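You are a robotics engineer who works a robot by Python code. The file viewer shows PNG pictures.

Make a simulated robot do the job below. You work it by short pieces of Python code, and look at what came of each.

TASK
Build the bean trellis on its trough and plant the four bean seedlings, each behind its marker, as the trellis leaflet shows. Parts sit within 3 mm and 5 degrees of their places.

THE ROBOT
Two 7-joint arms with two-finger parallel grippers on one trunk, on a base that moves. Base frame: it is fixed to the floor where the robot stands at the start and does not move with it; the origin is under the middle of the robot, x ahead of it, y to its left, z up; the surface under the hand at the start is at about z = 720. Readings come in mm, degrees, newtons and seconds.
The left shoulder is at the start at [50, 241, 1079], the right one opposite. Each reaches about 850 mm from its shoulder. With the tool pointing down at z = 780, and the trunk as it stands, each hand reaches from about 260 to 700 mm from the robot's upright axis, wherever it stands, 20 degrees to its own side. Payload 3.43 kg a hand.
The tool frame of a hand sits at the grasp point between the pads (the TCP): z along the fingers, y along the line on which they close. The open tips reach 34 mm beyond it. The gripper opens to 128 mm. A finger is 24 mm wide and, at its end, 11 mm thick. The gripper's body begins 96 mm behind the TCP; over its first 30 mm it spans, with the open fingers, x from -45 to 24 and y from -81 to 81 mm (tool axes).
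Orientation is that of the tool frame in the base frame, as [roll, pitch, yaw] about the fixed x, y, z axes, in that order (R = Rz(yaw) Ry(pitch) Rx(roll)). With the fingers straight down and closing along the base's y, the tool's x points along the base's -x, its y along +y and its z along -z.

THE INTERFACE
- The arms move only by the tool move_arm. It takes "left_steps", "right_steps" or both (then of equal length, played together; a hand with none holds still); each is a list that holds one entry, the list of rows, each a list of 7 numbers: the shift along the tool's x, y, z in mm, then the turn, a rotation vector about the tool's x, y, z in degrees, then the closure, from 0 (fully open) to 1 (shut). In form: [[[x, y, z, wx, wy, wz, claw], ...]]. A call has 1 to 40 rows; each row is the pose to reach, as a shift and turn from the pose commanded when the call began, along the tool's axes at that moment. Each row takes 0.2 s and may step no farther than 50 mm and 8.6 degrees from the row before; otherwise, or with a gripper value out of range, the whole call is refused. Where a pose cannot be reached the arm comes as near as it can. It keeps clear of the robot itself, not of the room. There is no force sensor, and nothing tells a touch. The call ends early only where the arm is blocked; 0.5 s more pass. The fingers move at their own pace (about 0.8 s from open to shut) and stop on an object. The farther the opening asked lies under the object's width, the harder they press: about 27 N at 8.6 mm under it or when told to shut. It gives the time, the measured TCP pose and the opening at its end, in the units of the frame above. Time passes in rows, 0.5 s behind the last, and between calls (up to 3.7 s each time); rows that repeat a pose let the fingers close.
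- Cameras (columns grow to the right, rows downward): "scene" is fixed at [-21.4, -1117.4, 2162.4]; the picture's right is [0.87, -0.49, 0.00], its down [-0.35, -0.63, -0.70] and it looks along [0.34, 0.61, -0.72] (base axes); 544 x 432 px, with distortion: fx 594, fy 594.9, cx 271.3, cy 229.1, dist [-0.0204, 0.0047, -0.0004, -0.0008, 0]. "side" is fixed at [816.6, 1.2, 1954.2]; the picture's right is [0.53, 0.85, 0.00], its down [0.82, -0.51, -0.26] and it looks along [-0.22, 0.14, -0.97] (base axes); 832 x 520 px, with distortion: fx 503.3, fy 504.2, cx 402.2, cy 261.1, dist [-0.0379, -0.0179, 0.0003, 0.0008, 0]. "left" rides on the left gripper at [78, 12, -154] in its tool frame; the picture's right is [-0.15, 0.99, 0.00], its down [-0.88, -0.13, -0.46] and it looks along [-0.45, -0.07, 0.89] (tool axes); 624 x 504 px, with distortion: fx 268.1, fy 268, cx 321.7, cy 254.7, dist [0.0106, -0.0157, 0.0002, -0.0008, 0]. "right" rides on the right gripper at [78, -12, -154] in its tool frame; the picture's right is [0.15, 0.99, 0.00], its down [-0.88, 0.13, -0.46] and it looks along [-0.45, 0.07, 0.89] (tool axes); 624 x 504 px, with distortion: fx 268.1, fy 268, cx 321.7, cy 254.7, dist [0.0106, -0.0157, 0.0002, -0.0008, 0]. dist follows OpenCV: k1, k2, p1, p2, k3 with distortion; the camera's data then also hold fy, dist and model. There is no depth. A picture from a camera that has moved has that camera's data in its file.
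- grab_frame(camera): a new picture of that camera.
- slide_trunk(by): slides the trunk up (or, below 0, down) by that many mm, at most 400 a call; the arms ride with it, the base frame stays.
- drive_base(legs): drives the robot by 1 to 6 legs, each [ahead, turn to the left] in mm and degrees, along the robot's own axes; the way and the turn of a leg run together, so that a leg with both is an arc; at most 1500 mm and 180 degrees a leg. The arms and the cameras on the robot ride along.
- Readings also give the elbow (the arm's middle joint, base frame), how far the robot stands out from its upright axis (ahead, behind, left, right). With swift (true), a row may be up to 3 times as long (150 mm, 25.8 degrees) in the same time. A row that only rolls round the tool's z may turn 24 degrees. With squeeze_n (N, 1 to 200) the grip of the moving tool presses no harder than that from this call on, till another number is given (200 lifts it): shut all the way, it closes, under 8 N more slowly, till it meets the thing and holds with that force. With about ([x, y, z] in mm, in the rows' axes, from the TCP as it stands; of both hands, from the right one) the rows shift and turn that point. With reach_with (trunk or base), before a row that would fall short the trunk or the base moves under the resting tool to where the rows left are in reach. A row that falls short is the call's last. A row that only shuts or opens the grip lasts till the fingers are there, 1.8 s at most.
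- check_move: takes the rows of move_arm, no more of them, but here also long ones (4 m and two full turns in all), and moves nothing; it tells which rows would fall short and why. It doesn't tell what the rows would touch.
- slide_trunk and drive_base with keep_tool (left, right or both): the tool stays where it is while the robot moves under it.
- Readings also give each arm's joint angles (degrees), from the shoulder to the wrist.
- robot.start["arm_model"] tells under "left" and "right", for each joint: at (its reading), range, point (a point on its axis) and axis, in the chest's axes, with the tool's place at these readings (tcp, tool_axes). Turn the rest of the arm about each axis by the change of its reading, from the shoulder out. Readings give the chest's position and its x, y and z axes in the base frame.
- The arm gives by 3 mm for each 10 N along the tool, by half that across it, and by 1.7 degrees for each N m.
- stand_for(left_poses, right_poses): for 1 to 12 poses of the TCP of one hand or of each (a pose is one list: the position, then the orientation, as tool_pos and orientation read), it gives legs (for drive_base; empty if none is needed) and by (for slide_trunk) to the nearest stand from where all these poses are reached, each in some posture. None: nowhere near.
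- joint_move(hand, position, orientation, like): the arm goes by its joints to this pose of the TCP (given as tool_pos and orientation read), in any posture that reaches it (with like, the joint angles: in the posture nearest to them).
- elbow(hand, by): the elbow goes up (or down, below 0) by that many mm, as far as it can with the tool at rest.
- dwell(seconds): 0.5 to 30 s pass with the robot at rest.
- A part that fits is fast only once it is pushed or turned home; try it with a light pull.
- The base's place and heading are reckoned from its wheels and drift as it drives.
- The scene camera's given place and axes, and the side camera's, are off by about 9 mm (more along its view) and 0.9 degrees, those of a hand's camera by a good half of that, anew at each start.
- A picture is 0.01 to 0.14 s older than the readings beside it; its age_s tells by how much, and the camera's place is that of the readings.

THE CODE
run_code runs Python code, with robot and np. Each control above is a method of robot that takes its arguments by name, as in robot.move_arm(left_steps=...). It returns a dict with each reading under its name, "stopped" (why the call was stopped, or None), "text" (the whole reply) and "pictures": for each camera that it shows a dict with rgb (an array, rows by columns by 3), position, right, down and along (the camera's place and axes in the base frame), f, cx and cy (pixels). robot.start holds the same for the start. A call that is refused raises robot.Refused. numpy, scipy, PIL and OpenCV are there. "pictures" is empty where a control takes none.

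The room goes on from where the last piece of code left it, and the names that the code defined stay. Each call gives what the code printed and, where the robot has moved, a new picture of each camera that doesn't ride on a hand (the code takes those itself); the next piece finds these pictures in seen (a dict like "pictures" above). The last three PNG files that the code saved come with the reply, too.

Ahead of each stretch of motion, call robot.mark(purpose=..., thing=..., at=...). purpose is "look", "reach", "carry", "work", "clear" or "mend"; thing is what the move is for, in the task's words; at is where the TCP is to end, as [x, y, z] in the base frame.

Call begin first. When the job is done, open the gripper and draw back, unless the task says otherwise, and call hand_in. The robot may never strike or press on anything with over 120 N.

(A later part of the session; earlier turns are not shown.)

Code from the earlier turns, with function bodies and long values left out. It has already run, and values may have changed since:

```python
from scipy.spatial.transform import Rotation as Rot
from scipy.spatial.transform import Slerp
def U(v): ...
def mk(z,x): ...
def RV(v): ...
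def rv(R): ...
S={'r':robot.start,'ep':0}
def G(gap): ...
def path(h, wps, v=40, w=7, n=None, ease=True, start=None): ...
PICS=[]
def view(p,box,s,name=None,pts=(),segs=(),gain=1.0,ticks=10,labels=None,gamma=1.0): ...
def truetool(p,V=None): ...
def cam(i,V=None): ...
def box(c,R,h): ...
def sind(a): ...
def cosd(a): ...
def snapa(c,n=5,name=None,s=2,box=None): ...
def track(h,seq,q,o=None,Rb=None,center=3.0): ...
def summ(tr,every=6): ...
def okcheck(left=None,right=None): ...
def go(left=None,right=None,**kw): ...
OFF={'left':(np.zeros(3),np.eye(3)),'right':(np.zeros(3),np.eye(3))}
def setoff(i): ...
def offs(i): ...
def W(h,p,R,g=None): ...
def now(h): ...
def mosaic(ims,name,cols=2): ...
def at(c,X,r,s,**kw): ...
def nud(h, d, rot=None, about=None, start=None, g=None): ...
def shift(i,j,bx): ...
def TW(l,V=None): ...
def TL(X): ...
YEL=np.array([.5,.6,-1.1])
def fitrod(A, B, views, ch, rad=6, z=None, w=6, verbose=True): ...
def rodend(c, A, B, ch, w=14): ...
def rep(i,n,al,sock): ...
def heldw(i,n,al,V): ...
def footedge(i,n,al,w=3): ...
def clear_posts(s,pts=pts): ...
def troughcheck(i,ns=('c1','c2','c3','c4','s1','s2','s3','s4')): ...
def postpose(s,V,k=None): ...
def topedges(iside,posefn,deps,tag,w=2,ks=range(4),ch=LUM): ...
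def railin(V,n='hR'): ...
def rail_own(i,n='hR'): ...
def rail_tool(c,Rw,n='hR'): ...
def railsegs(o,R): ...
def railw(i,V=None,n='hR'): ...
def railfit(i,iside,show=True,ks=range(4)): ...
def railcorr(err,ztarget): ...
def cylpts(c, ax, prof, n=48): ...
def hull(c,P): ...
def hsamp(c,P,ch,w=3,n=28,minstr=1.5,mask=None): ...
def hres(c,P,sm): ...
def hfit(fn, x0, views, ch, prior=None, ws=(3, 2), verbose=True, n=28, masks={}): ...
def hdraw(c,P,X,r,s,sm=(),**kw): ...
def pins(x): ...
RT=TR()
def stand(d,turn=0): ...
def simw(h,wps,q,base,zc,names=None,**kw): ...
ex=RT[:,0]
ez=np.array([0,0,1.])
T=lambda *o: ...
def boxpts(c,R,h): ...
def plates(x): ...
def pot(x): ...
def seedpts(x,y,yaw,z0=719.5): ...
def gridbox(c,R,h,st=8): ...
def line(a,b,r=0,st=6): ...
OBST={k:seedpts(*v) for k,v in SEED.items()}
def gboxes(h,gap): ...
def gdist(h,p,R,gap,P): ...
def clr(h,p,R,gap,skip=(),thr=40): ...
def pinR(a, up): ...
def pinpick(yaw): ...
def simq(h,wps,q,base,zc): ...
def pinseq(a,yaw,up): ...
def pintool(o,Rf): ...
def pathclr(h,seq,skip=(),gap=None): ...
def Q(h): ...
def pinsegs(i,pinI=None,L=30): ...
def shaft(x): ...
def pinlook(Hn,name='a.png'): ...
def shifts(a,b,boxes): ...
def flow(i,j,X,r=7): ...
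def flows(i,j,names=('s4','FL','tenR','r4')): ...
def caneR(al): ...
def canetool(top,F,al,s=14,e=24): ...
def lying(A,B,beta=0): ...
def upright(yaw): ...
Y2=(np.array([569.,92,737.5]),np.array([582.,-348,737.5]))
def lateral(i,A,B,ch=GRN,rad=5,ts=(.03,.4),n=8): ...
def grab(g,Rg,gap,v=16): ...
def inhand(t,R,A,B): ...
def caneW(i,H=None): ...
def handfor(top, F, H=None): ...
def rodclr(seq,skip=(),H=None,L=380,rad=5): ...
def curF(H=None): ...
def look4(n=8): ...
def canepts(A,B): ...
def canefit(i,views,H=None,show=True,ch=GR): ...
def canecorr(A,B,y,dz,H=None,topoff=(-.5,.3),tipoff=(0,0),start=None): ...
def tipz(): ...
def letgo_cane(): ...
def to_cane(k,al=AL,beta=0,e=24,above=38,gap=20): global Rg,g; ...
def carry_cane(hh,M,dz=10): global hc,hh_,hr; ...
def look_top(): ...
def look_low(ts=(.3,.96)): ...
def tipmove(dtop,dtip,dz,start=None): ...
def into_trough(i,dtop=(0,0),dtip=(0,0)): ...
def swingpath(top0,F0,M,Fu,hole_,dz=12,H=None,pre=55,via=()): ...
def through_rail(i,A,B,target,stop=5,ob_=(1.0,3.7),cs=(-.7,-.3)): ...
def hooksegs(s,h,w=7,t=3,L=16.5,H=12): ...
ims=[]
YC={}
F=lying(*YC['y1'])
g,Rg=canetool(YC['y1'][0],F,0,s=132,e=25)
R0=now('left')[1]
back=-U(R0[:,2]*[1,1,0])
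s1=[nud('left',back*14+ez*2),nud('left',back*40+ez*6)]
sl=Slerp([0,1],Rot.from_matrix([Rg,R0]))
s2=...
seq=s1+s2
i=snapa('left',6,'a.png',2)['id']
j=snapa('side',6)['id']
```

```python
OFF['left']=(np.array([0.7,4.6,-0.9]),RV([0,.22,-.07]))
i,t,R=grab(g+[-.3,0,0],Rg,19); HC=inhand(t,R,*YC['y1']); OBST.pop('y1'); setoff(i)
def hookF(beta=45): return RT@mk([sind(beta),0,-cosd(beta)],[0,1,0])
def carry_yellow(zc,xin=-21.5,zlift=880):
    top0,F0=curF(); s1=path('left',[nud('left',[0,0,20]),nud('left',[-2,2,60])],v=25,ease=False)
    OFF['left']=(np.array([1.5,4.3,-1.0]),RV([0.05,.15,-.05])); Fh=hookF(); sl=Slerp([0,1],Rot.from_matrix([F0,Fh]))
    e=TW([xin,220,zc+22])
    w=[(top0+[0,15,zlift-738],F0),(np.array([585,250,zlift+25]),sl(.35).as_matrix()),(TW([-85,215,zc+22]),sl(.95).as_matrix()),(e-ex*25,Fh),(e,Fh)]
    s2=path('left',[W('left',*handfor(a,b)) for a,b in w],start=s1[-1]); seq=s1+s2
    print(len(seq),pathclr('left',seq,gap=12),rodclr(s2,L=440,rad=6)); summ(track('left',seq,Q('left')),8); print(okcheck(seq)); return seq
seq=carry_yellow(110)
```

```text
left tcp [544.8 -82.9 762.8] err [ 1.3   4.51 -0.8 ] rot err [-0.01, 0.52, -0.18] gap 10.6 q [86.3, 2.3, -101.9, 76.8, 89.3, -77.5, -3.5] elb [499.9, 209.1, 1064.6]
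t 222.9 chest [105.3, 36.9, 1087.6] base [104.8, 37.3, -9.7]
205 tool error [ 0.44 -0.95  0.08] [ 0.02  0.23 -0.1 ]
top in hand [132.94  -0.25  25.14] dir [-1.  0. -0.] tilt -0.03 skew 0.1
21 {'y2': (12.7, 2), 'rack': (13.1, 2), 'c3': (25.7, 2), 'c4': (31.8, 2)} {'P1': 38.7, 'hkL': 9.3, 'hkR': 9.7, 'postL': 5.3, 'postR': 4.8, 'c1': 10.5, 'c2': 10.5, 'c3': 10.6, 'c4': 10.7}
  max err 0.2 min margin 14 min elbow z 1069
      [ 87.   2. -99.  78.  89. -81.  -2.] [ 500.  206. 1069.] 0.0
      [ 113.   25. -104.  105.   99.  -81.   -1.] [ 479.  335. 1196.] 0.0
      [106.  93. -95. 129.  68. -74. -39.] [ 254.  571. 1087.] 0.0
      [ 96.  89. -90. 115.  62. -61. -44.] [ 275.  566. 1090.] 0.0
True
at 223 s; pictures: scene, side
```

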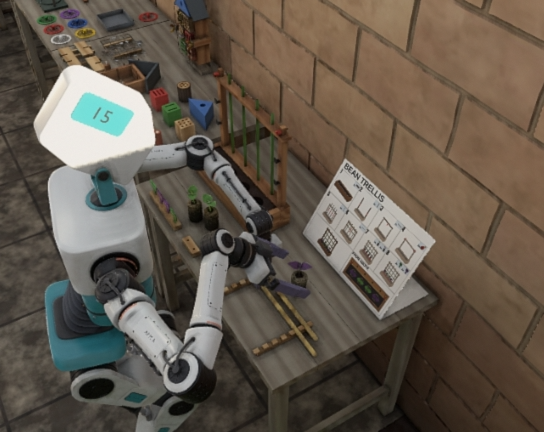

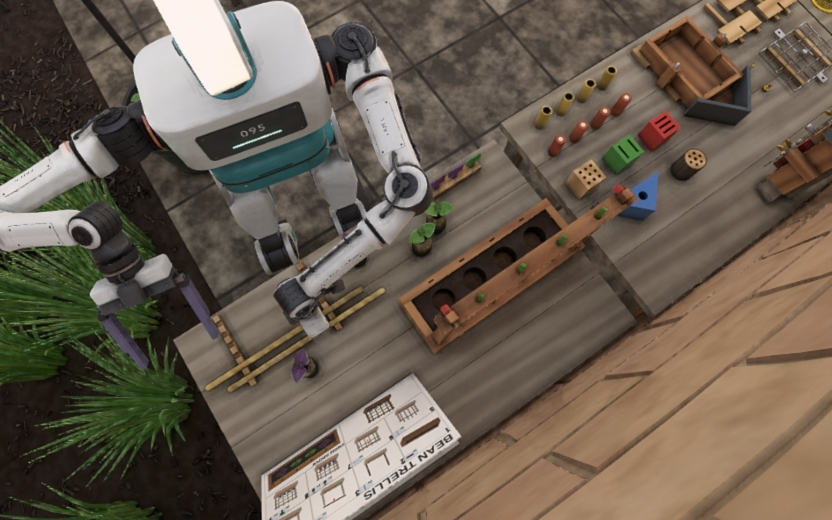

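```python
robot.mark(purpose='carry',thing='yellow cane',at=handfor(TW([-17.8,220,110]),hookF())[0].tolist())
go(left=seq)
def yelW(i): a,d=HC; t,R=truetool(PICS[i]); return t+R@a,t+R@(a+440.3*d)
def look_yellow(zc):
    i,j,k,r_=look4(6); print(i,j,k,r_); A,B=yelW(i); print('kinematic',TL(A),TL(B))
    A2,B2=fitrod(A,B,[(i,(.02,.25)),(k,(.03,.97)),(j,(.03,.97))],YEL,rad=6,w=3); print('fit',TL(A2),TL(B2))
    print('ends',[TL(rodend(cam(p),A2,B2,YEL,w=8))[1].round(1) for p in(i,j,k)],[TL(rodend(cam(p),B2,A2,YEL,w=8))[1].round(1) for p in(j,k,r_)])
    P=[cylpts(A2,B2-A2,[(0,4),(4,6),(436,6),(440.3,4)])]; hs=hooksegs(1,zc-6)+hooksegs(-1,zc-6)
    mosaic([hdraw(cam(i),P,TW([-18,185,zc+8]),70,4.5,gamma=.8,segs=hs),hdraw(cam(k),P,TW([-18,-200,zc+8]),20,16,gamma=.8,segs=hs),hdraw(cam(k),P,TW([-18,200,zc+8]),20,16,gamma=.8,segs=hs),hdraw(cam(j),P,TW([-18,0,zc+8]),125,2.5,gamma=.8),view(cam(i),(0,0,624,330),1),hdraw(cam(r_),P,TW([-18,-205,zc+8]),35,9,gamma=.8,segs=hs)],'a.png',3)
    return i,j,k,A2,B2
i,j,k,A,B=look_yellow(110); print(offs(i)[0],rv(offs(i)[1]))
```

```text
left tcp [695.4 417.  949.4] err [ 1.48  4.52 -1.08] rot err [0.13, 0.15, -0.06] gap 10.6 q [100.2, 88.6, -95.3, 114.5, 61.8, -60.1, -44.6] elb [273.7, 566.1, 1090.2]
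t 227.5 chest [105.3, 36.9, 1090.5] base [104.8, 37.3, -9.7]
206 207 208 209
kinematic [-21.05 219.51 132.43] [ -21.34 -220.79  131.27]
   view 206 12 res 0.17 dia 11.1
   view 208 10 res 1.07 dia 12.6
   view 207 9 res 1.97 dia 10.0
fit [-27.08 219.51 138.74] [ -25.45 -220.9   136.95]
ends [np.float64(216.3), np.float64(215.8), np.float64(226.0)] [np.float64(-222.1), np.float64(-224.9), np.float64(-227.4)]
[ 1.9   3.79 -0.91] [ 0.2   0.21 -0.09]
at 228 s; pictures: scene, side, a.png
```

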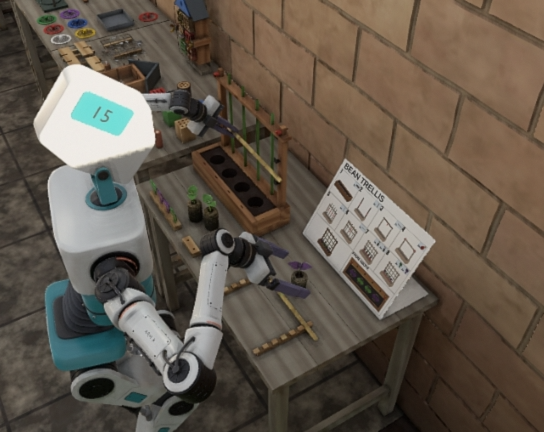

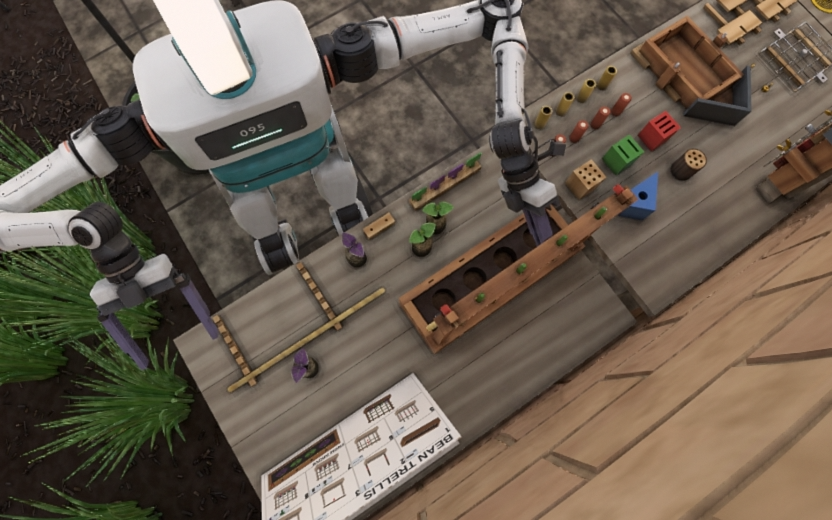

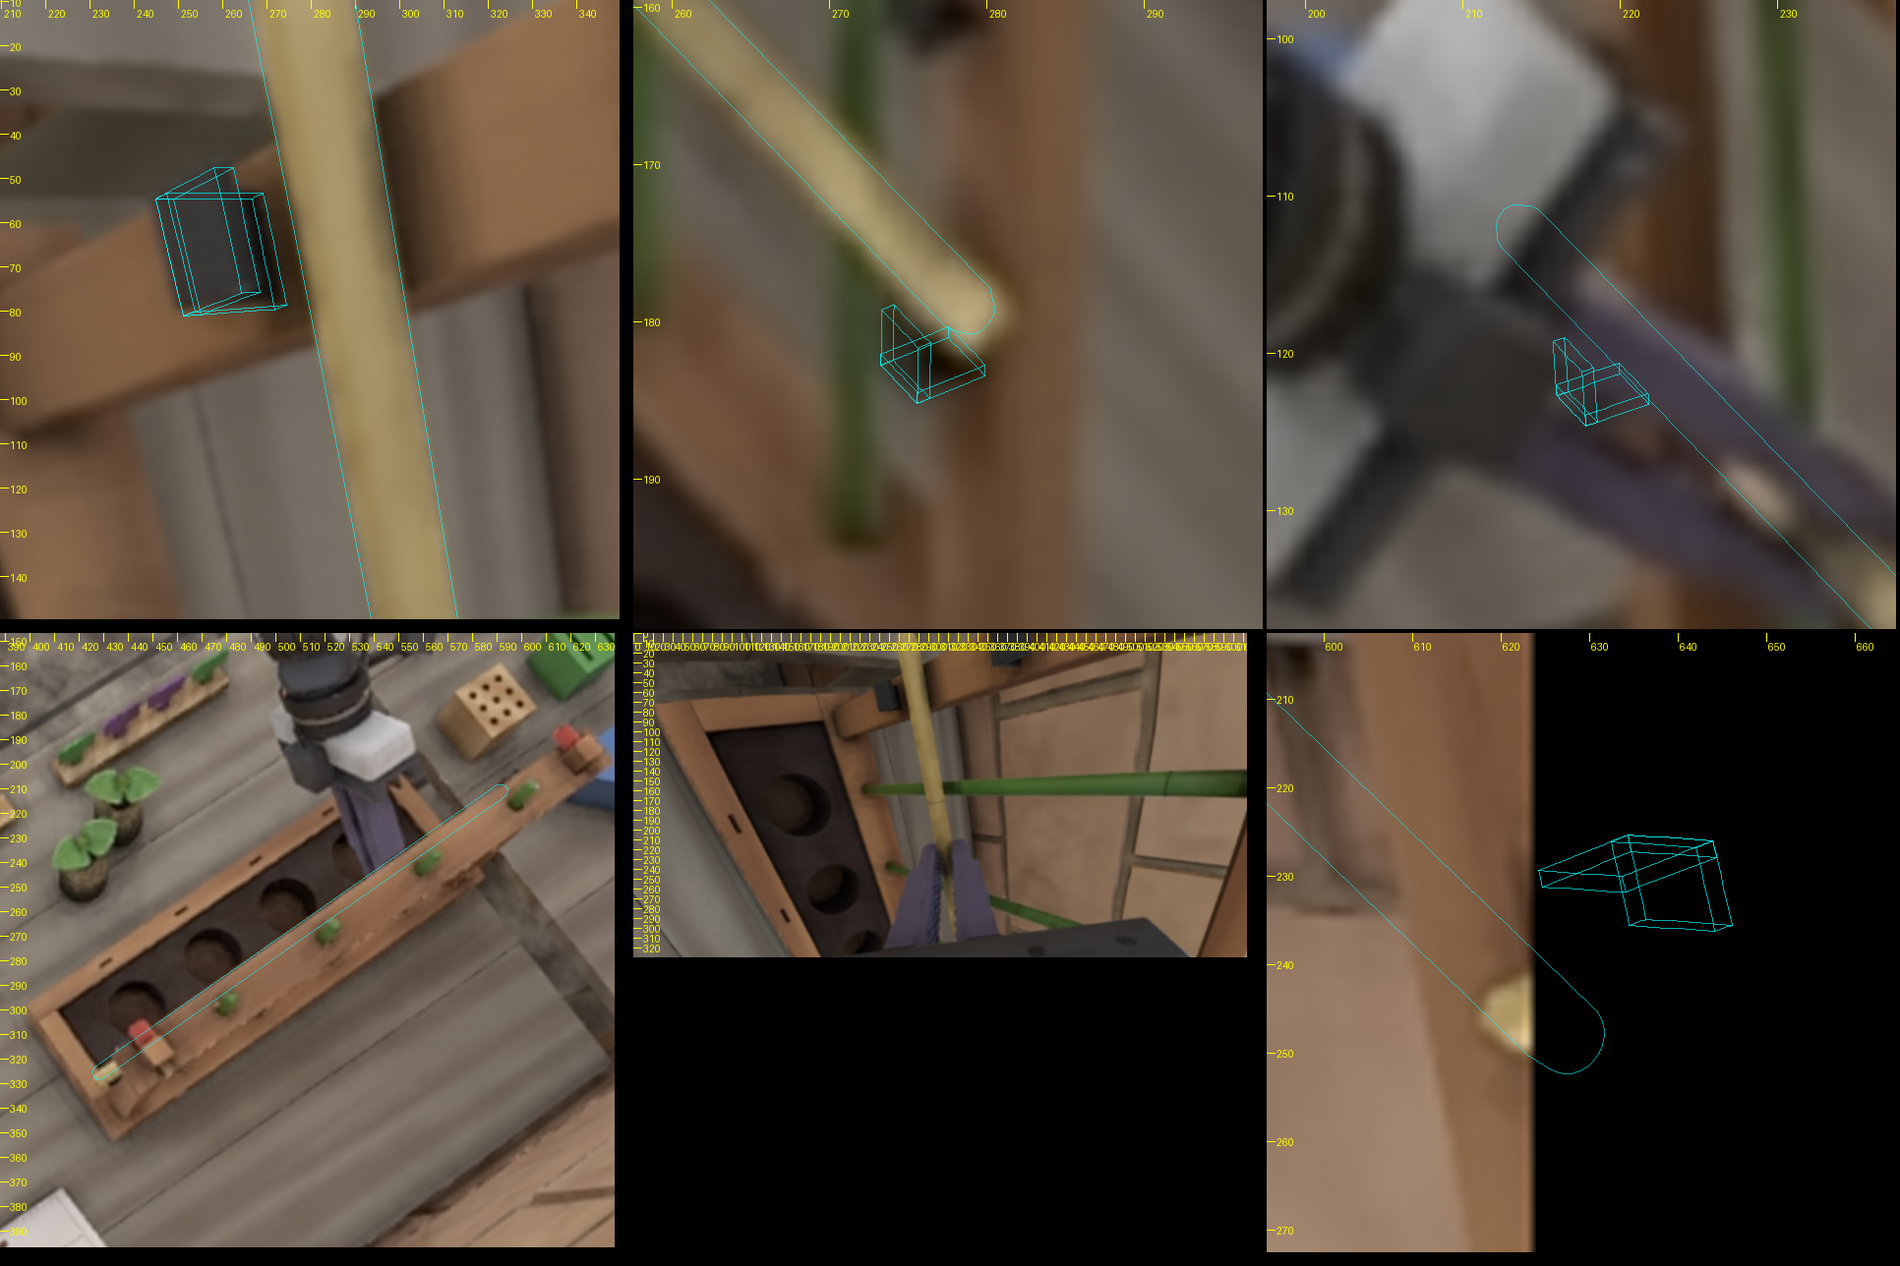

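```python
def show_yellow(i,j,k,zc):
    A,B=yelW(i); print('kinematic',TL(A),TL(B)); P=[cylpts(A,B-A,[(0,4),(4,6),(436,6),(440.3,4)])]; hs=hooksegs(1,zc-6)+hooksegs(-1,zc-6)
    print('right end',[TL(rodend(cam(p),B,A,YEL,w=6))[1].round(1) for p in(j,k)])
    mosaic([hdraw(cam(i),P,TW([-18,190,zc+6]),50,6,gamma=.8,segs=hs),hdraw(cam(k),P,TW([-18,-200,zc+8]),16,19,gamma=.8,segs=hs),hdraw(cam(j),P,TW([-18,-210,zc+8]),16,19,gamma=.8)],'a.png',3)
    return A,B
A,B=show_yellow(206,207,208,110)
```

```text
kinematic [-21.05 219.51 132.43] [ -21.34 -220.79  131.27]
right end [np.float64(-222.0), np.float64(-218.8)]
at 228 s; pictures: a.png
```

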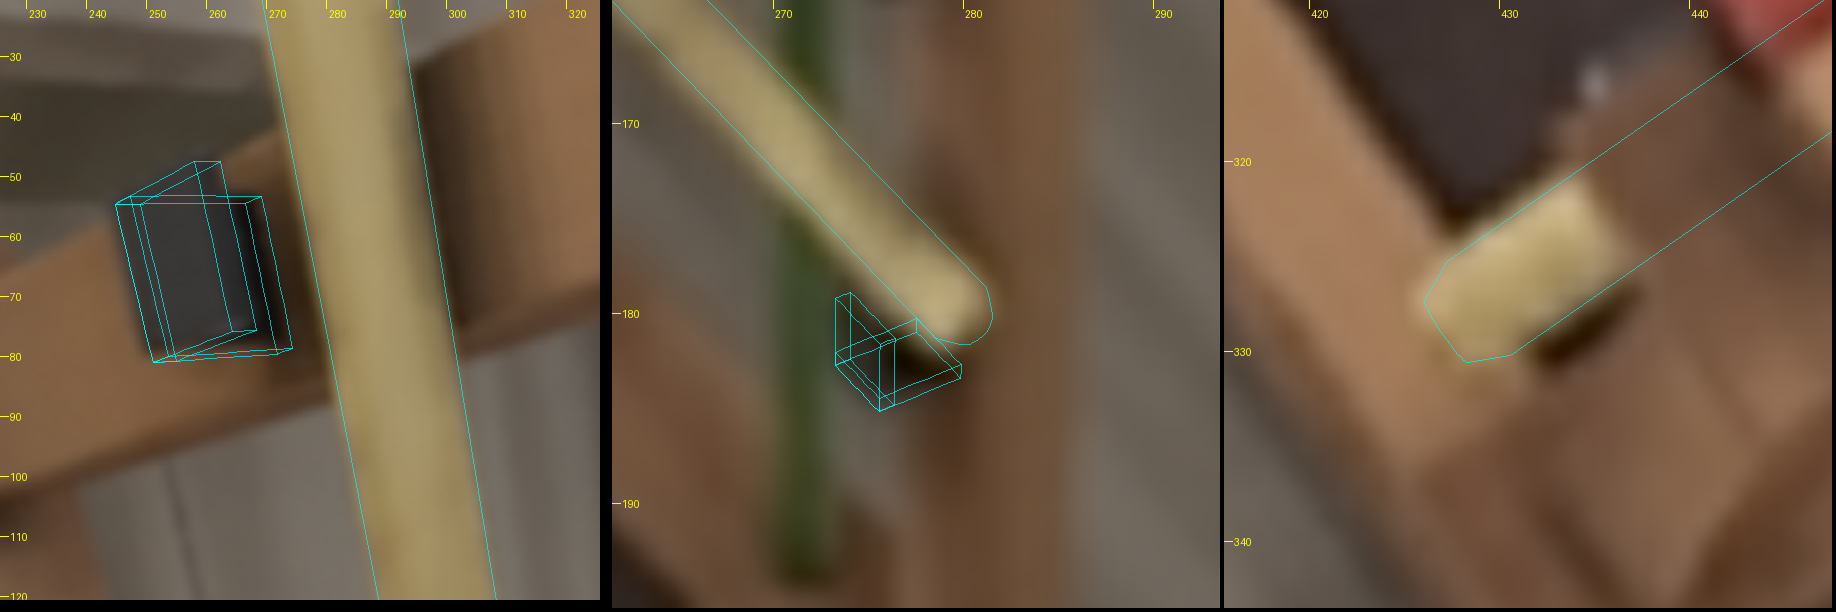

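```python
cen=HC[0]+220*HC[1]
a=nud('left',RT@[3.6,1.2,-6],rot=RT@[-.1,0,0],about=cen); b=nud('left',RT@[3.6,1.2,-21.6],rot=RT@[-.1,0,0],about=cen)
go(left=[a]+path('left',[b],n=4,start=a))
i,j,k=[snapa(c,6)['id'] for c in('left','side','scene')]; print(i,j,k,offs(i)[0],rv(offs(i)[1])); A,B=show_yellow(i,j,k,110); flows(207,j,('BR','tenR','r4'))
```

```text
left tcp [697.6 417.3 929.4] err [0.14 3.42 0.68] rot err [0.04, -0.05, -0.16] gap 10.6 q [97.5, 88.6, -96.8, 113.9, 59.2, -56.4, -42.8] elb [276.8, 566.0, 1094.2]
t 229.3 chest [105.0, 36.8, 1090.5] base [104.8, 37.3, -9.7]
210 211 212 [ 1.21  3.63 -0.19] [ 0.13  0.03 -0.1 ]
kinematic [-18.06 220.55 111.03] [ -18.45 -219.75  111.25]
right end [np.float64(-221.0), np.float64(-221.5)]
   BR [-0.    0.02] 0.02 mm along x 0.0
   tenR [-0.1   0.07] 0.05 mm along x -0.0
   r4 [0.29 0.2 ] 0.14 mm along x 0.6
at 229 s; pictures: scene, side, a.png
```

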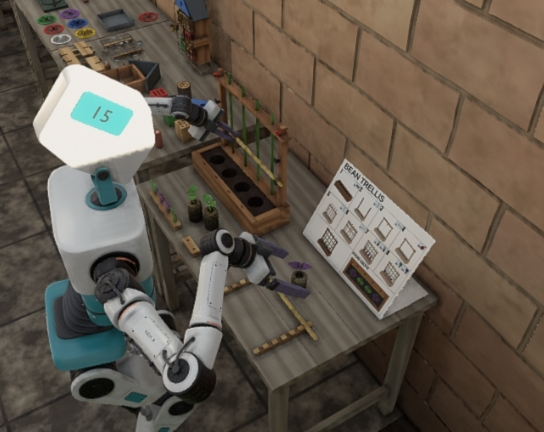

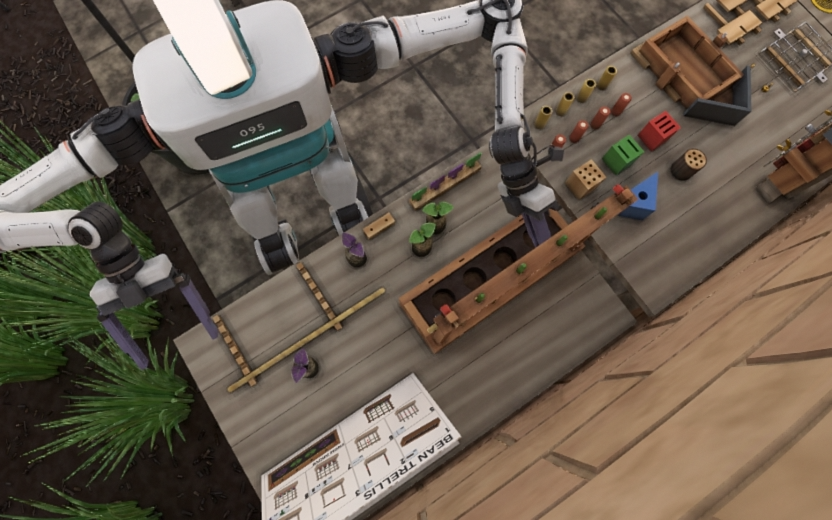

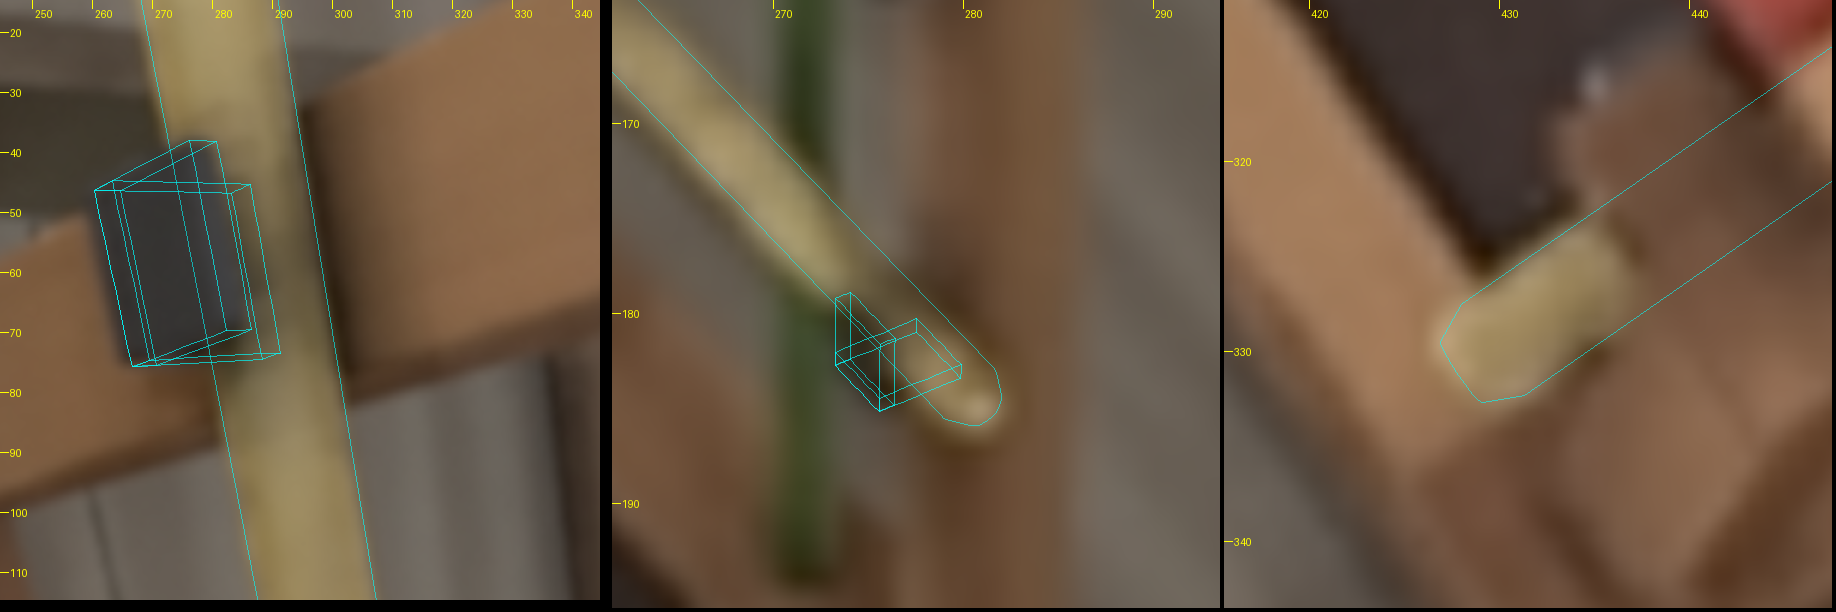

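```python
def letgo_yellow():
    robot.mark(purpose='clear',thing='yellow cane',at=(now('left')[0]-40*now('left')[1][:,2]).tolist())
    go(left=[nud('left',[0,0,-.5],g=G(28))],quiet=True); print('gap',S['r']['left_finger_gap'])
letgo_yellow(); OBST['yl']=line(TW([-17.8,220,110]),TW([-17.8,-220,110]),6)
i=snapa('left',5)['id']; print('moved in picture',shift(210,i,(285,100,310,150)))
F=lying(*YC['y2']); g,Rg=canetool(YC['y2'][0],F,0,s=115,e=25); print(g,clr('left',g,Rg,24))
R0=now('left')[1]; back=-R0[:,2]; s1=[nud('left',back*14),nud('left',back*40)]
OFF['left']=(np.array([1.0,4.7,-0.7]),RV([0,.3,-.08])); sl=Slerp([0,1],Rot.from_matrix([Rg,R0]))
s2=path('left',[W('left',[620,200,950],sl(.5).as_matrix()),W('left',g+[5,25,120],sl(.08).as_matrix(),G(25)),W('left',g+[0,0,38],Rg,G(24))],start=s1[-1])
seq=s1+s2; print(len(seq),pathclr('left',seq)); summ(track('left',seq,Q('left')),0)
robot.mark(purpose='reach',thing='yellow cane',at=g.tolist())
go(left=seq)
i=snapa('left',6,'a.png',2)['id']; j=snapa('side',6)['id']; k=snapa('scene',6)['id']; print(i,j,k)
print(lateral(i,*YC['y2'],ch=YEL,rad=6,ts=(.03,.5)),rodend(cam(i),*YC['y2'],YEL),offs(i)[0],rv(offs(i)[1]))
A,B=TW([-17.8,220,110]),TW([-17.8,-220,110]); P=[cylpts(A,B-A,[(0,4),(4,6),(436,6),(440,4)])]
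mosaic([hdraw(cam(k),P,TW([-18,200,115]),16,19,gamma=.8),hdraw(cam(k),P,TW([-18,-200,115]),16,19,gamma=.8),hdraw(cam(j),P,TW([-18,-210,115]),16,19,gamma=.8)],'b.png',3)
```

```text
gap 27.9
moved in picture (np.float64(0.75), np.float64(-9.75), 0.98)
[574.3  -21.76 762.7 ] {'y2': (6.0, 0), 'rack': (7.6, 2)}
17 {'c3': (26.3, 2), 'c4': (30.1, 2), 'yl': (8.8, 2), 'rack': (21.0, 0), 'y2': (25.3, 0)}
  max err 0.2 min margin 20 min elbow z 1090
left tcp [574.3 -22.1 800.2] err [ 0.63  4.1  -1.2 ] rot err [0.09, 0.4, 0.2] gap 24.7 q [86.7, 13.7, -95.8, 84.0, 87.6, -83.3, -7.6] elb [505.8, 266.3, 1073.8]
t 234.6 chest [104.3, 38.2, 1092.7] base [104.8, 37.3, -9.7]
214 215 216
[(13, -0.87), (43, -0.97), (72, -0.77), (102, -0.65), (131, -0.48), (161, -0.46), (191, -0.24), (220, -0.25)] [571.33  93.45 737.7 ] [-0.08  4.37 -1.61] [0.16 0.42 0.16]
at 235 s; pictures: scene, side, a.png, b.png
```

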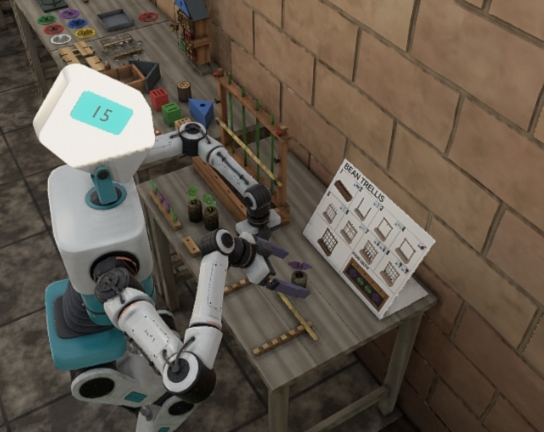

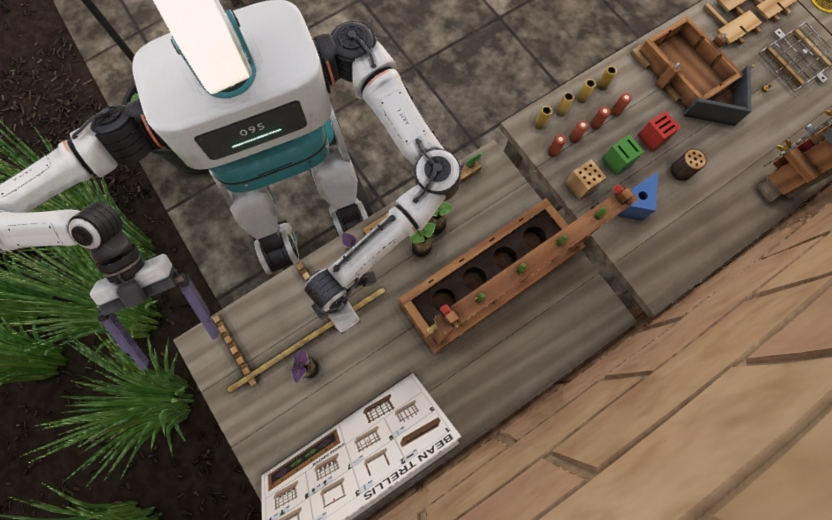

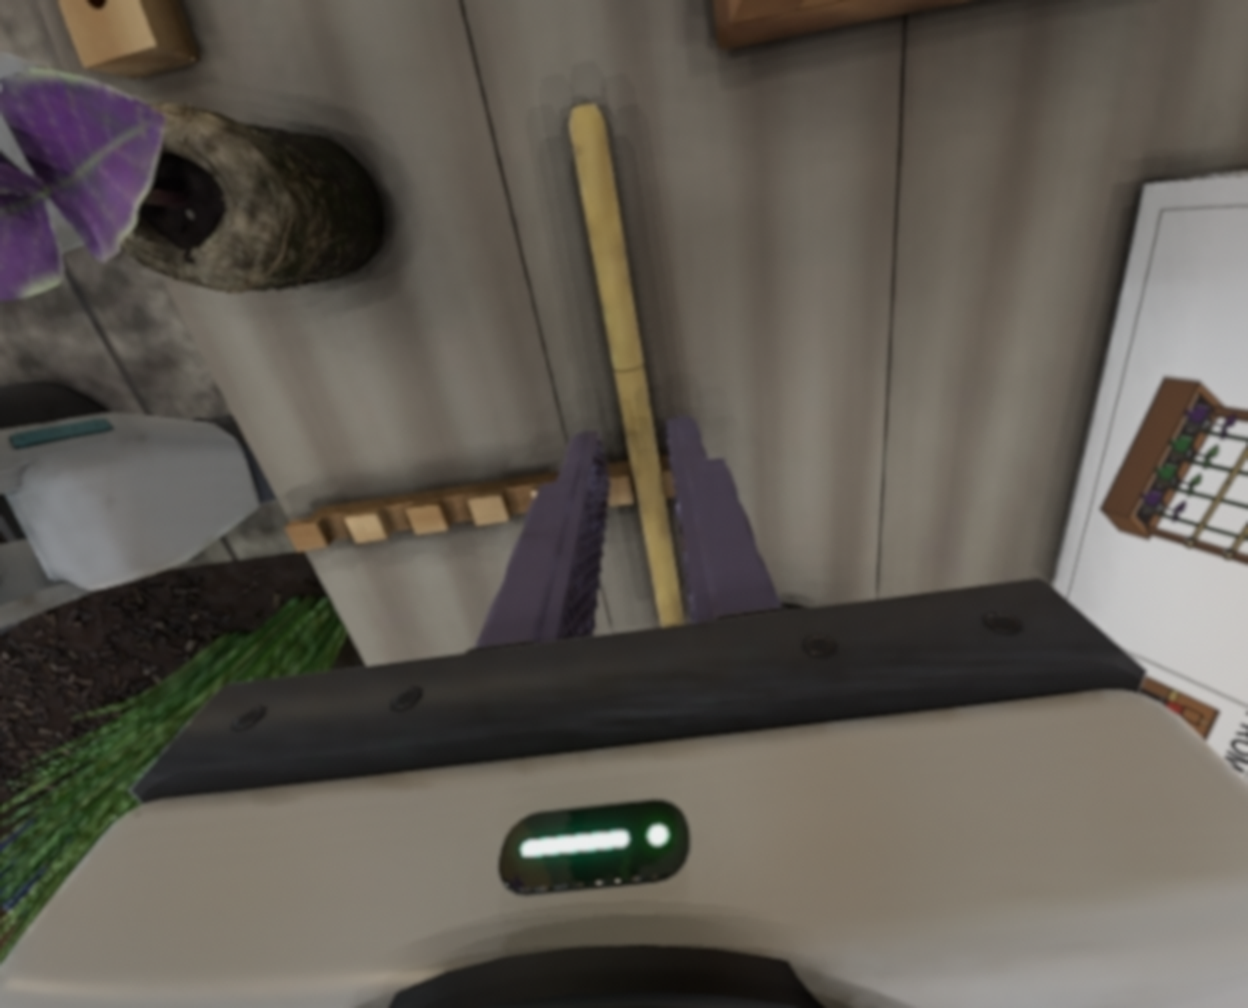

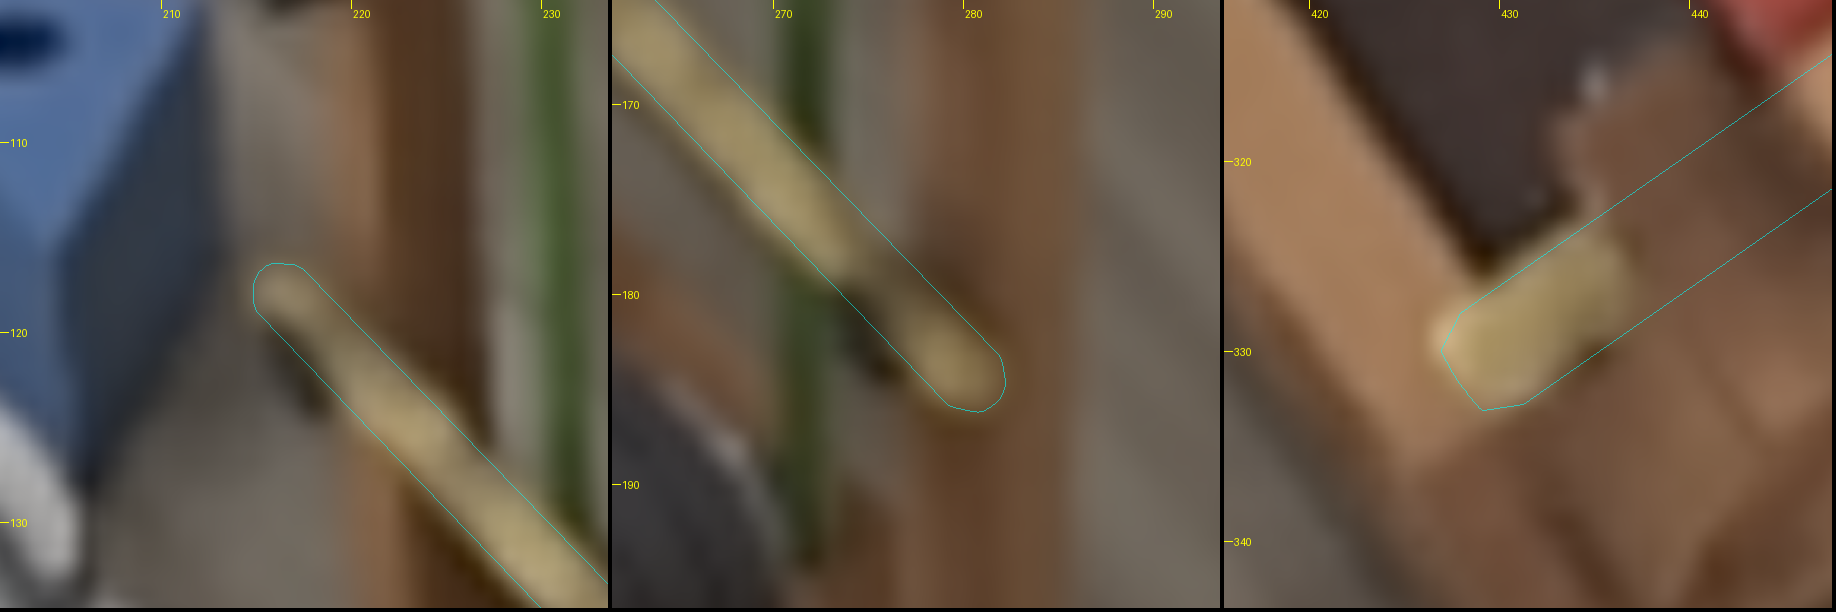

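```python
OFF['left']=(np.array([0.6,4.5,-1.1]),RV([0.05,.38,0]))
i,t,R=grab(g+[-.5,0,0],Rg,21); HC=inhand(t,R,*YC['y2']); OBST.pop('y2'); setoff(i)
top0,F0=curF(); s1=path('left',[nud('left',[0,0,20]),nud('left',[-8,2,60])],v=25,ease=False)
OFF['left']=(np.array([1.7,3.8,-0.8]),RV([0.12,.15,-.08])); Fh=hookF(); sl=Slerp([0,1],Rot.from_matrix([F0,Fh])); zc=200
e=TW([-20.8,220.9,zc+21])
w=[(top0+[-10,15,142],F0),(np.array([590,290,935]),sl(.35).as_matrix()),(TW([-85,216,zc+18]),sl(.95).as_matrix()),(e-ex*25,Fh),(e,Fh)]
s2=path('left',[W('left',*handfor(a,b)) for a,b in w],start=s1[-1]); seq=s1+s2
print(len(seq),pathclr('left',seq,gap=12),rodclr(seq[1:],L=440,rad=6)); summ(track('left',seq,Q('left')),8); print(okcheck(seq))
```

```text
left tcp [575.7 -20.6 763. ] err [ 2.13  5.4  -0.8 ] rot err [-0.04, 0.08, -0.22] gap 10.8 q [83.0, 13.3, -97.6, 82.8, 84.1, -80.0, -8.2] elb [503.1, 268.8, 1048.9]
t 236.2 chest [104.3, 38.2, 1092.6] base [104.8, 37.3, -9.7]
217 tool error [0.   0.39 0.45] [-0.06 -0.24 -0.22]
top in hand [114.63  -0.07  25.31] dir [-1.  0.  0.] tilt 0.07 skew 0.22
20 {'rack': (7.3, 0), 'rail': (21.1, 3), 'c4': (12.6, 2)} {'P2': 30.9, 'trough': 44.9, 'rack': 24.8, 'hkL': 8.4, 'hkR': 9.4, 'postL': 4.3, 'postR': 3.6, 'c1': 9.6, 'c2': 9.8, 'c3': 9.9, 'c4': 10.1}
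  max err 0.2 min margin 19 min elbow z 1070
      [ 86.  13. -98.  83.  87. -81.  -8.] [ 504.  263. 1070.] 0.0
      [ 116.   37. -105.  110.   99.  -82.   -8.] [ 456.  396. 1201.] 0.0
      [116.  94. -90. 122.  76. -81. -51.] [ 247.  574. 1092.] 0.0
      [107.  87. -86. 110.  72. -72. -54.] [ 280.  566. 1104.] 0.0
True
at 236 s; pictures: scene, side
```

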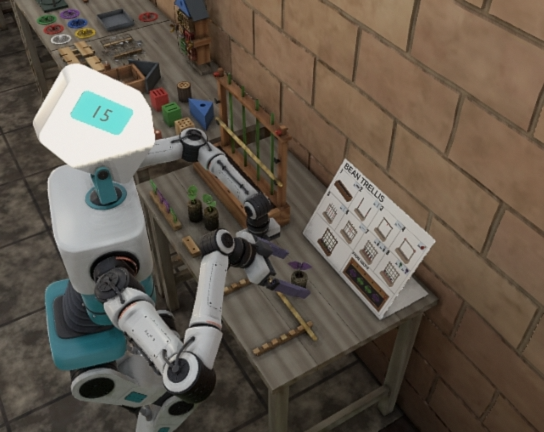

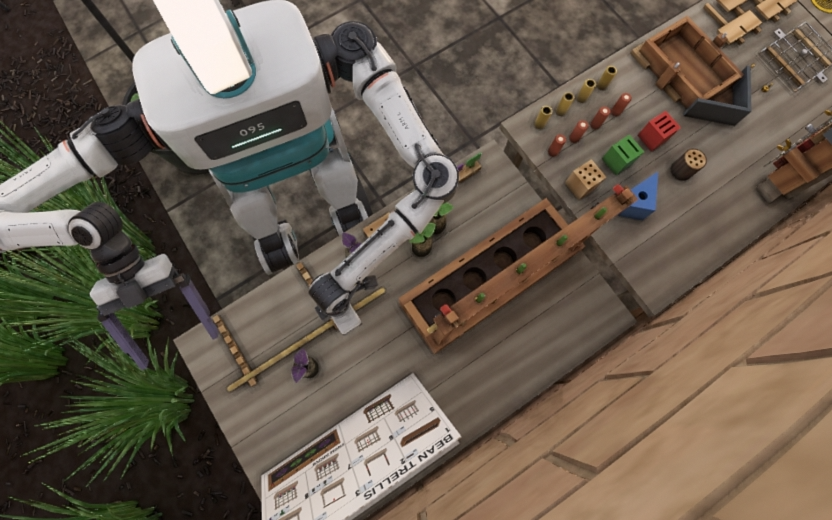

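```python
robot.mark(purpose='carry',thing='yellow cane',at=handfor(TW([-17.8,220,200]),hookF())[0].tolist())
go(left=seq)
i,j,k=[snapa(c,6)['id'] for c in('left','side','scene')]; print(i,j,k,offs(i)[0],rv(offs(i)[1])); A,B=show_yellow(i,j,k,200); print('left end',TL(rodend(cam(i),A,B,YEL,w=6)))
```

```text
left tcp [ 695.8  436.3 1039.2] err [ 2.52  4.06 -0.34] rot err [0.07, 0.15, 0.27] gap 10.8 q [100.2, 87.0, -79.2, 108.6, 72.0, -72.3, -55.0] elb [283.6, 565.2, 1103.1]
t 240.6 chest [104.4, 38.3, 1092.2] base [104.8, 37.3, -9.7]
218 219 220 [ 2.53  4.78 -0.87] [0.18 0.14 0.14]
kinematic [-20.36 221.93 221.05] [ -18.7  -218.37  220.63]
right end [np.float64(-219.6), np.float64(-220.4)]
left end [-20.36 222.68 221.05]
at 241 s; pictures: scene, side, a.png
```

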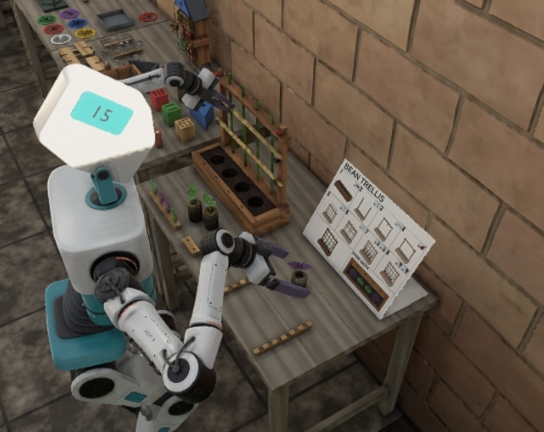

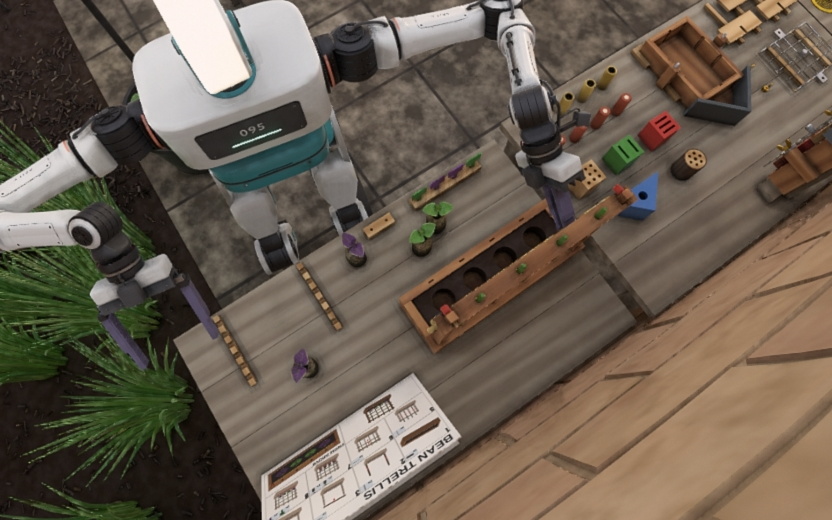

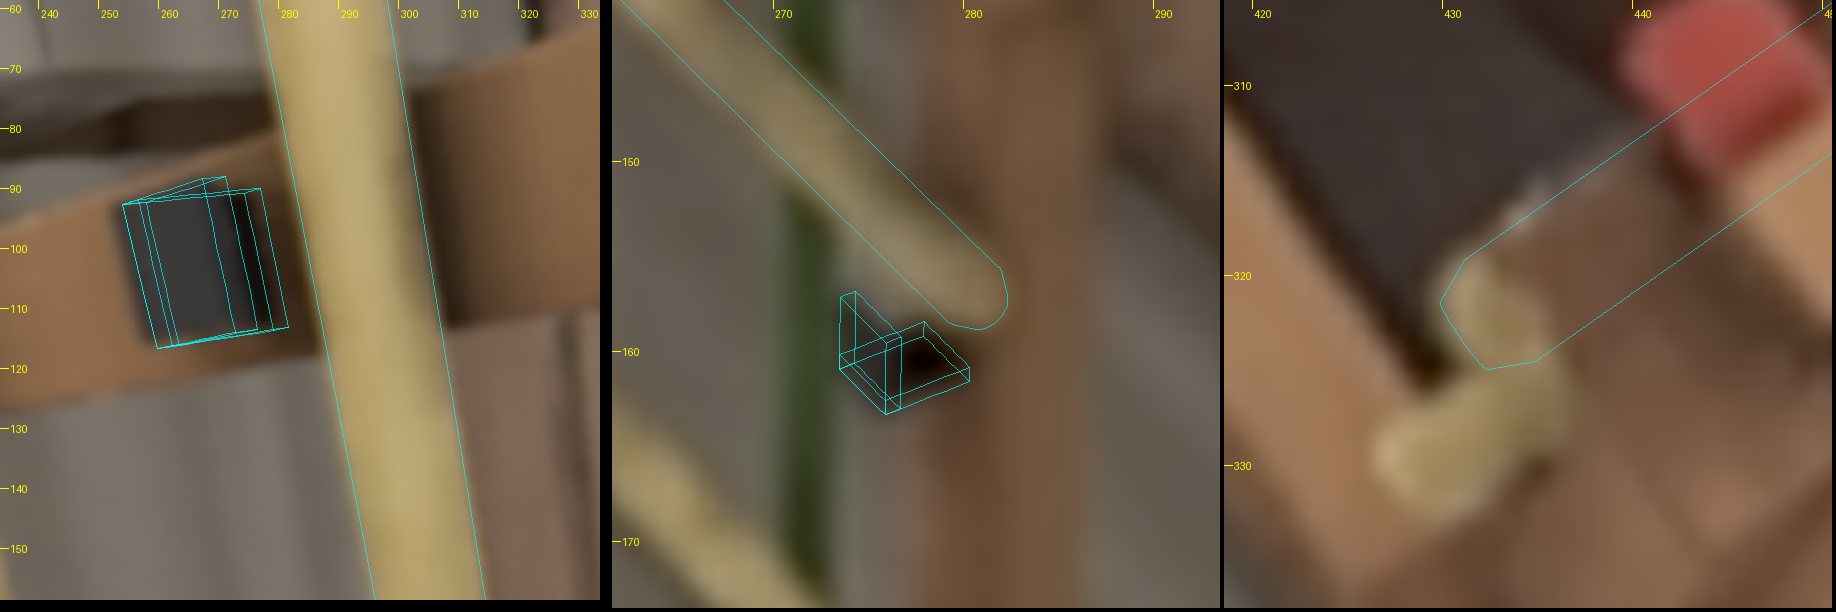

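```python
cen=HC[0]+220*HC[1]
a=nud('left',RT@[2.4,-.5,-6],rot=RT@[0,0,-.08],about=cen); b=nud('left',RT@[2.4,-.5,-21],rot=RT@[0,0,-.08],about=cen)
go(left=[a]+path('left',[b],n=4,start=a))
i,j,k=[snapa(c,6)['id'] for c in('left','side','scene')]; print(i,j,k,offs(i)[0],rv(offs(i)[1])); A,B=show_yellow(i,j,k,200); flows(219,j,('BR','tenR','r4')); print('left end',TL(rodend(cam(i),A,B,YEL,w=6)))
```

```text
left tcp [ 696.9  437.7 1017.9] err [ 1.05  5.82 -0.64] rot err [0.17, 0.05, 0.25] gap 10.8 q [97.8, 88.0, -80.6, 109.7, 70.3, -68.8, -53.6] elb [276.2, 567.8, 1097.9]
t 242.0 chest [104.2, 38.1, 1092.2] base [104.8, 37.3, -9.7]
221 222 223 [ 1.3   5.06 -0.63] [0.16 0.01 0.21]
kinematic [-18.97 221.78 200.28] [ -17.38 -218.52  200.05]
right end [np.float64(-218.8), np.float64(-216.0)]
   BR [-0.01 -0.  ] 0.02 mm along x -0.0
   tenR [-0.07  0.08] 0.07 mm along x 0.0
   r4 [0.1  0.02] 0.08 mm along x 0.1
left end [-18.98 222.53 200.28]
at 242 s; pictures: scene, side, a.png
```

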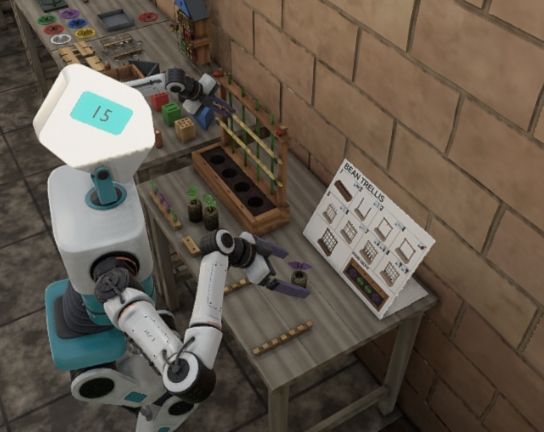

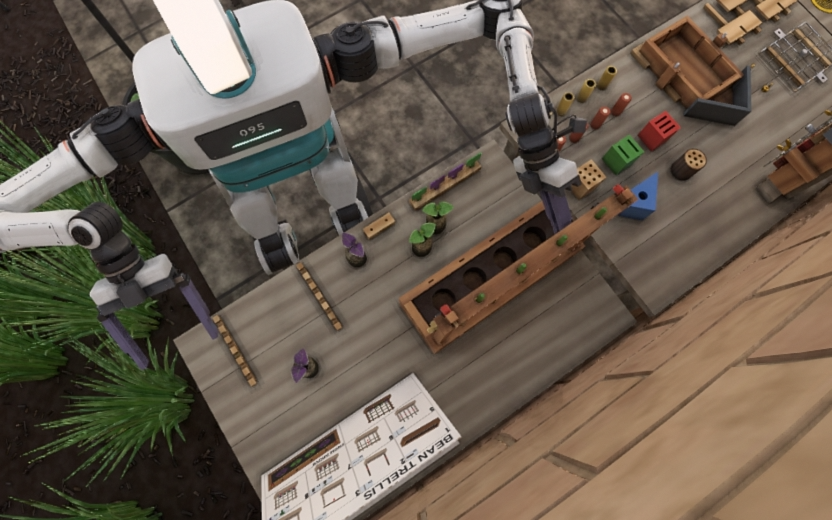

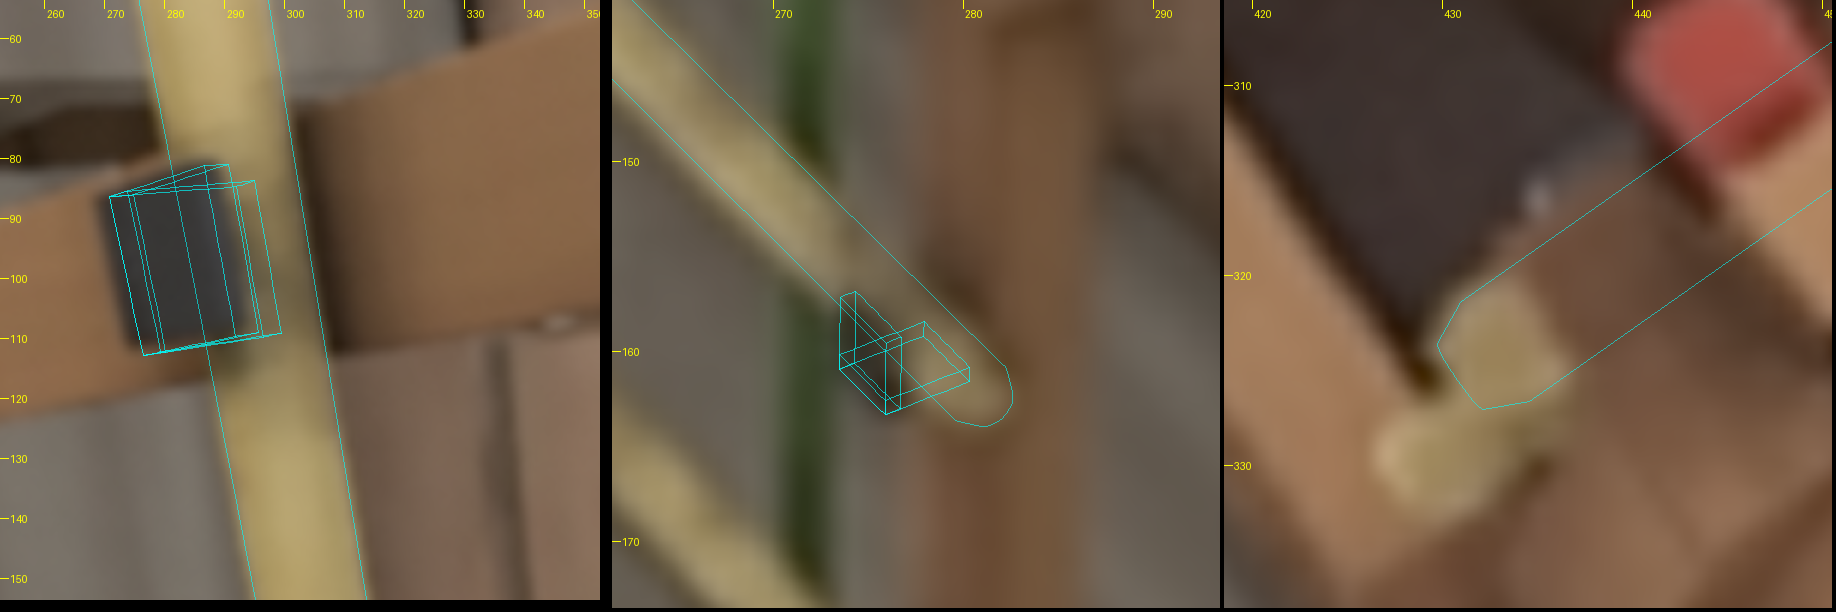

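```python
import inspect
ids=look4(8); print(ids)
view(cam(ids[0]),(0,0,624,504),2,name='a.png',ticks=50)
view(cam(ids[1]),(200,0,832,520),2,name='b.png',ticks=50)
view(cam(ids[3]),(0,0,624,504),2,name='c.png',ticks=50)
print([ (i,p['cam'],p.get('ep')) for i,p in enumerate(PICS)][:40] if isinstance(PICS,list) else list(PICS.keys())[:10])
```

```text
[224, 225, 226, 227]
[(0, 'scene', 0), (1, 'side', 0), (2, 'left', 0), (3, 'right', 0), (4, 'right', 0), (5, 'side', 0), (6, 'scene', 0), (7, 'right', 0), (8, 'side', 0), (9, 'scene', 0), (10, 'left', 0), (11, 'left', 0), (12, 'left', 0), (13, 'side', 0), (14, 'scene', 0), (15, 'left', 0), (16, 'left', 0), (17, 'left', 0), (18, 'side', 0), (19, 'scene', 0), (20, 'left', 0), (21, 'side', 0), (22, 'left', 0), (23, 'side', 0), (24, 'left', 0), (25, 'side', 0), (26, 'left', 0), (27, 'left', 0), (28, 'left', 0), (29, 'left', 0), (30, 'left', 0), (31, 'left', 0), (32, 'left', 0), (33, 'right', 0), (34, 'side', 0), (35, 'scene', 0), (36, 'left', 1), (37, 'right', 1), (38, 'side', 1), (39, 'scene', 1)]
at 242 s; pictures: a.png, b.png, c.png
```

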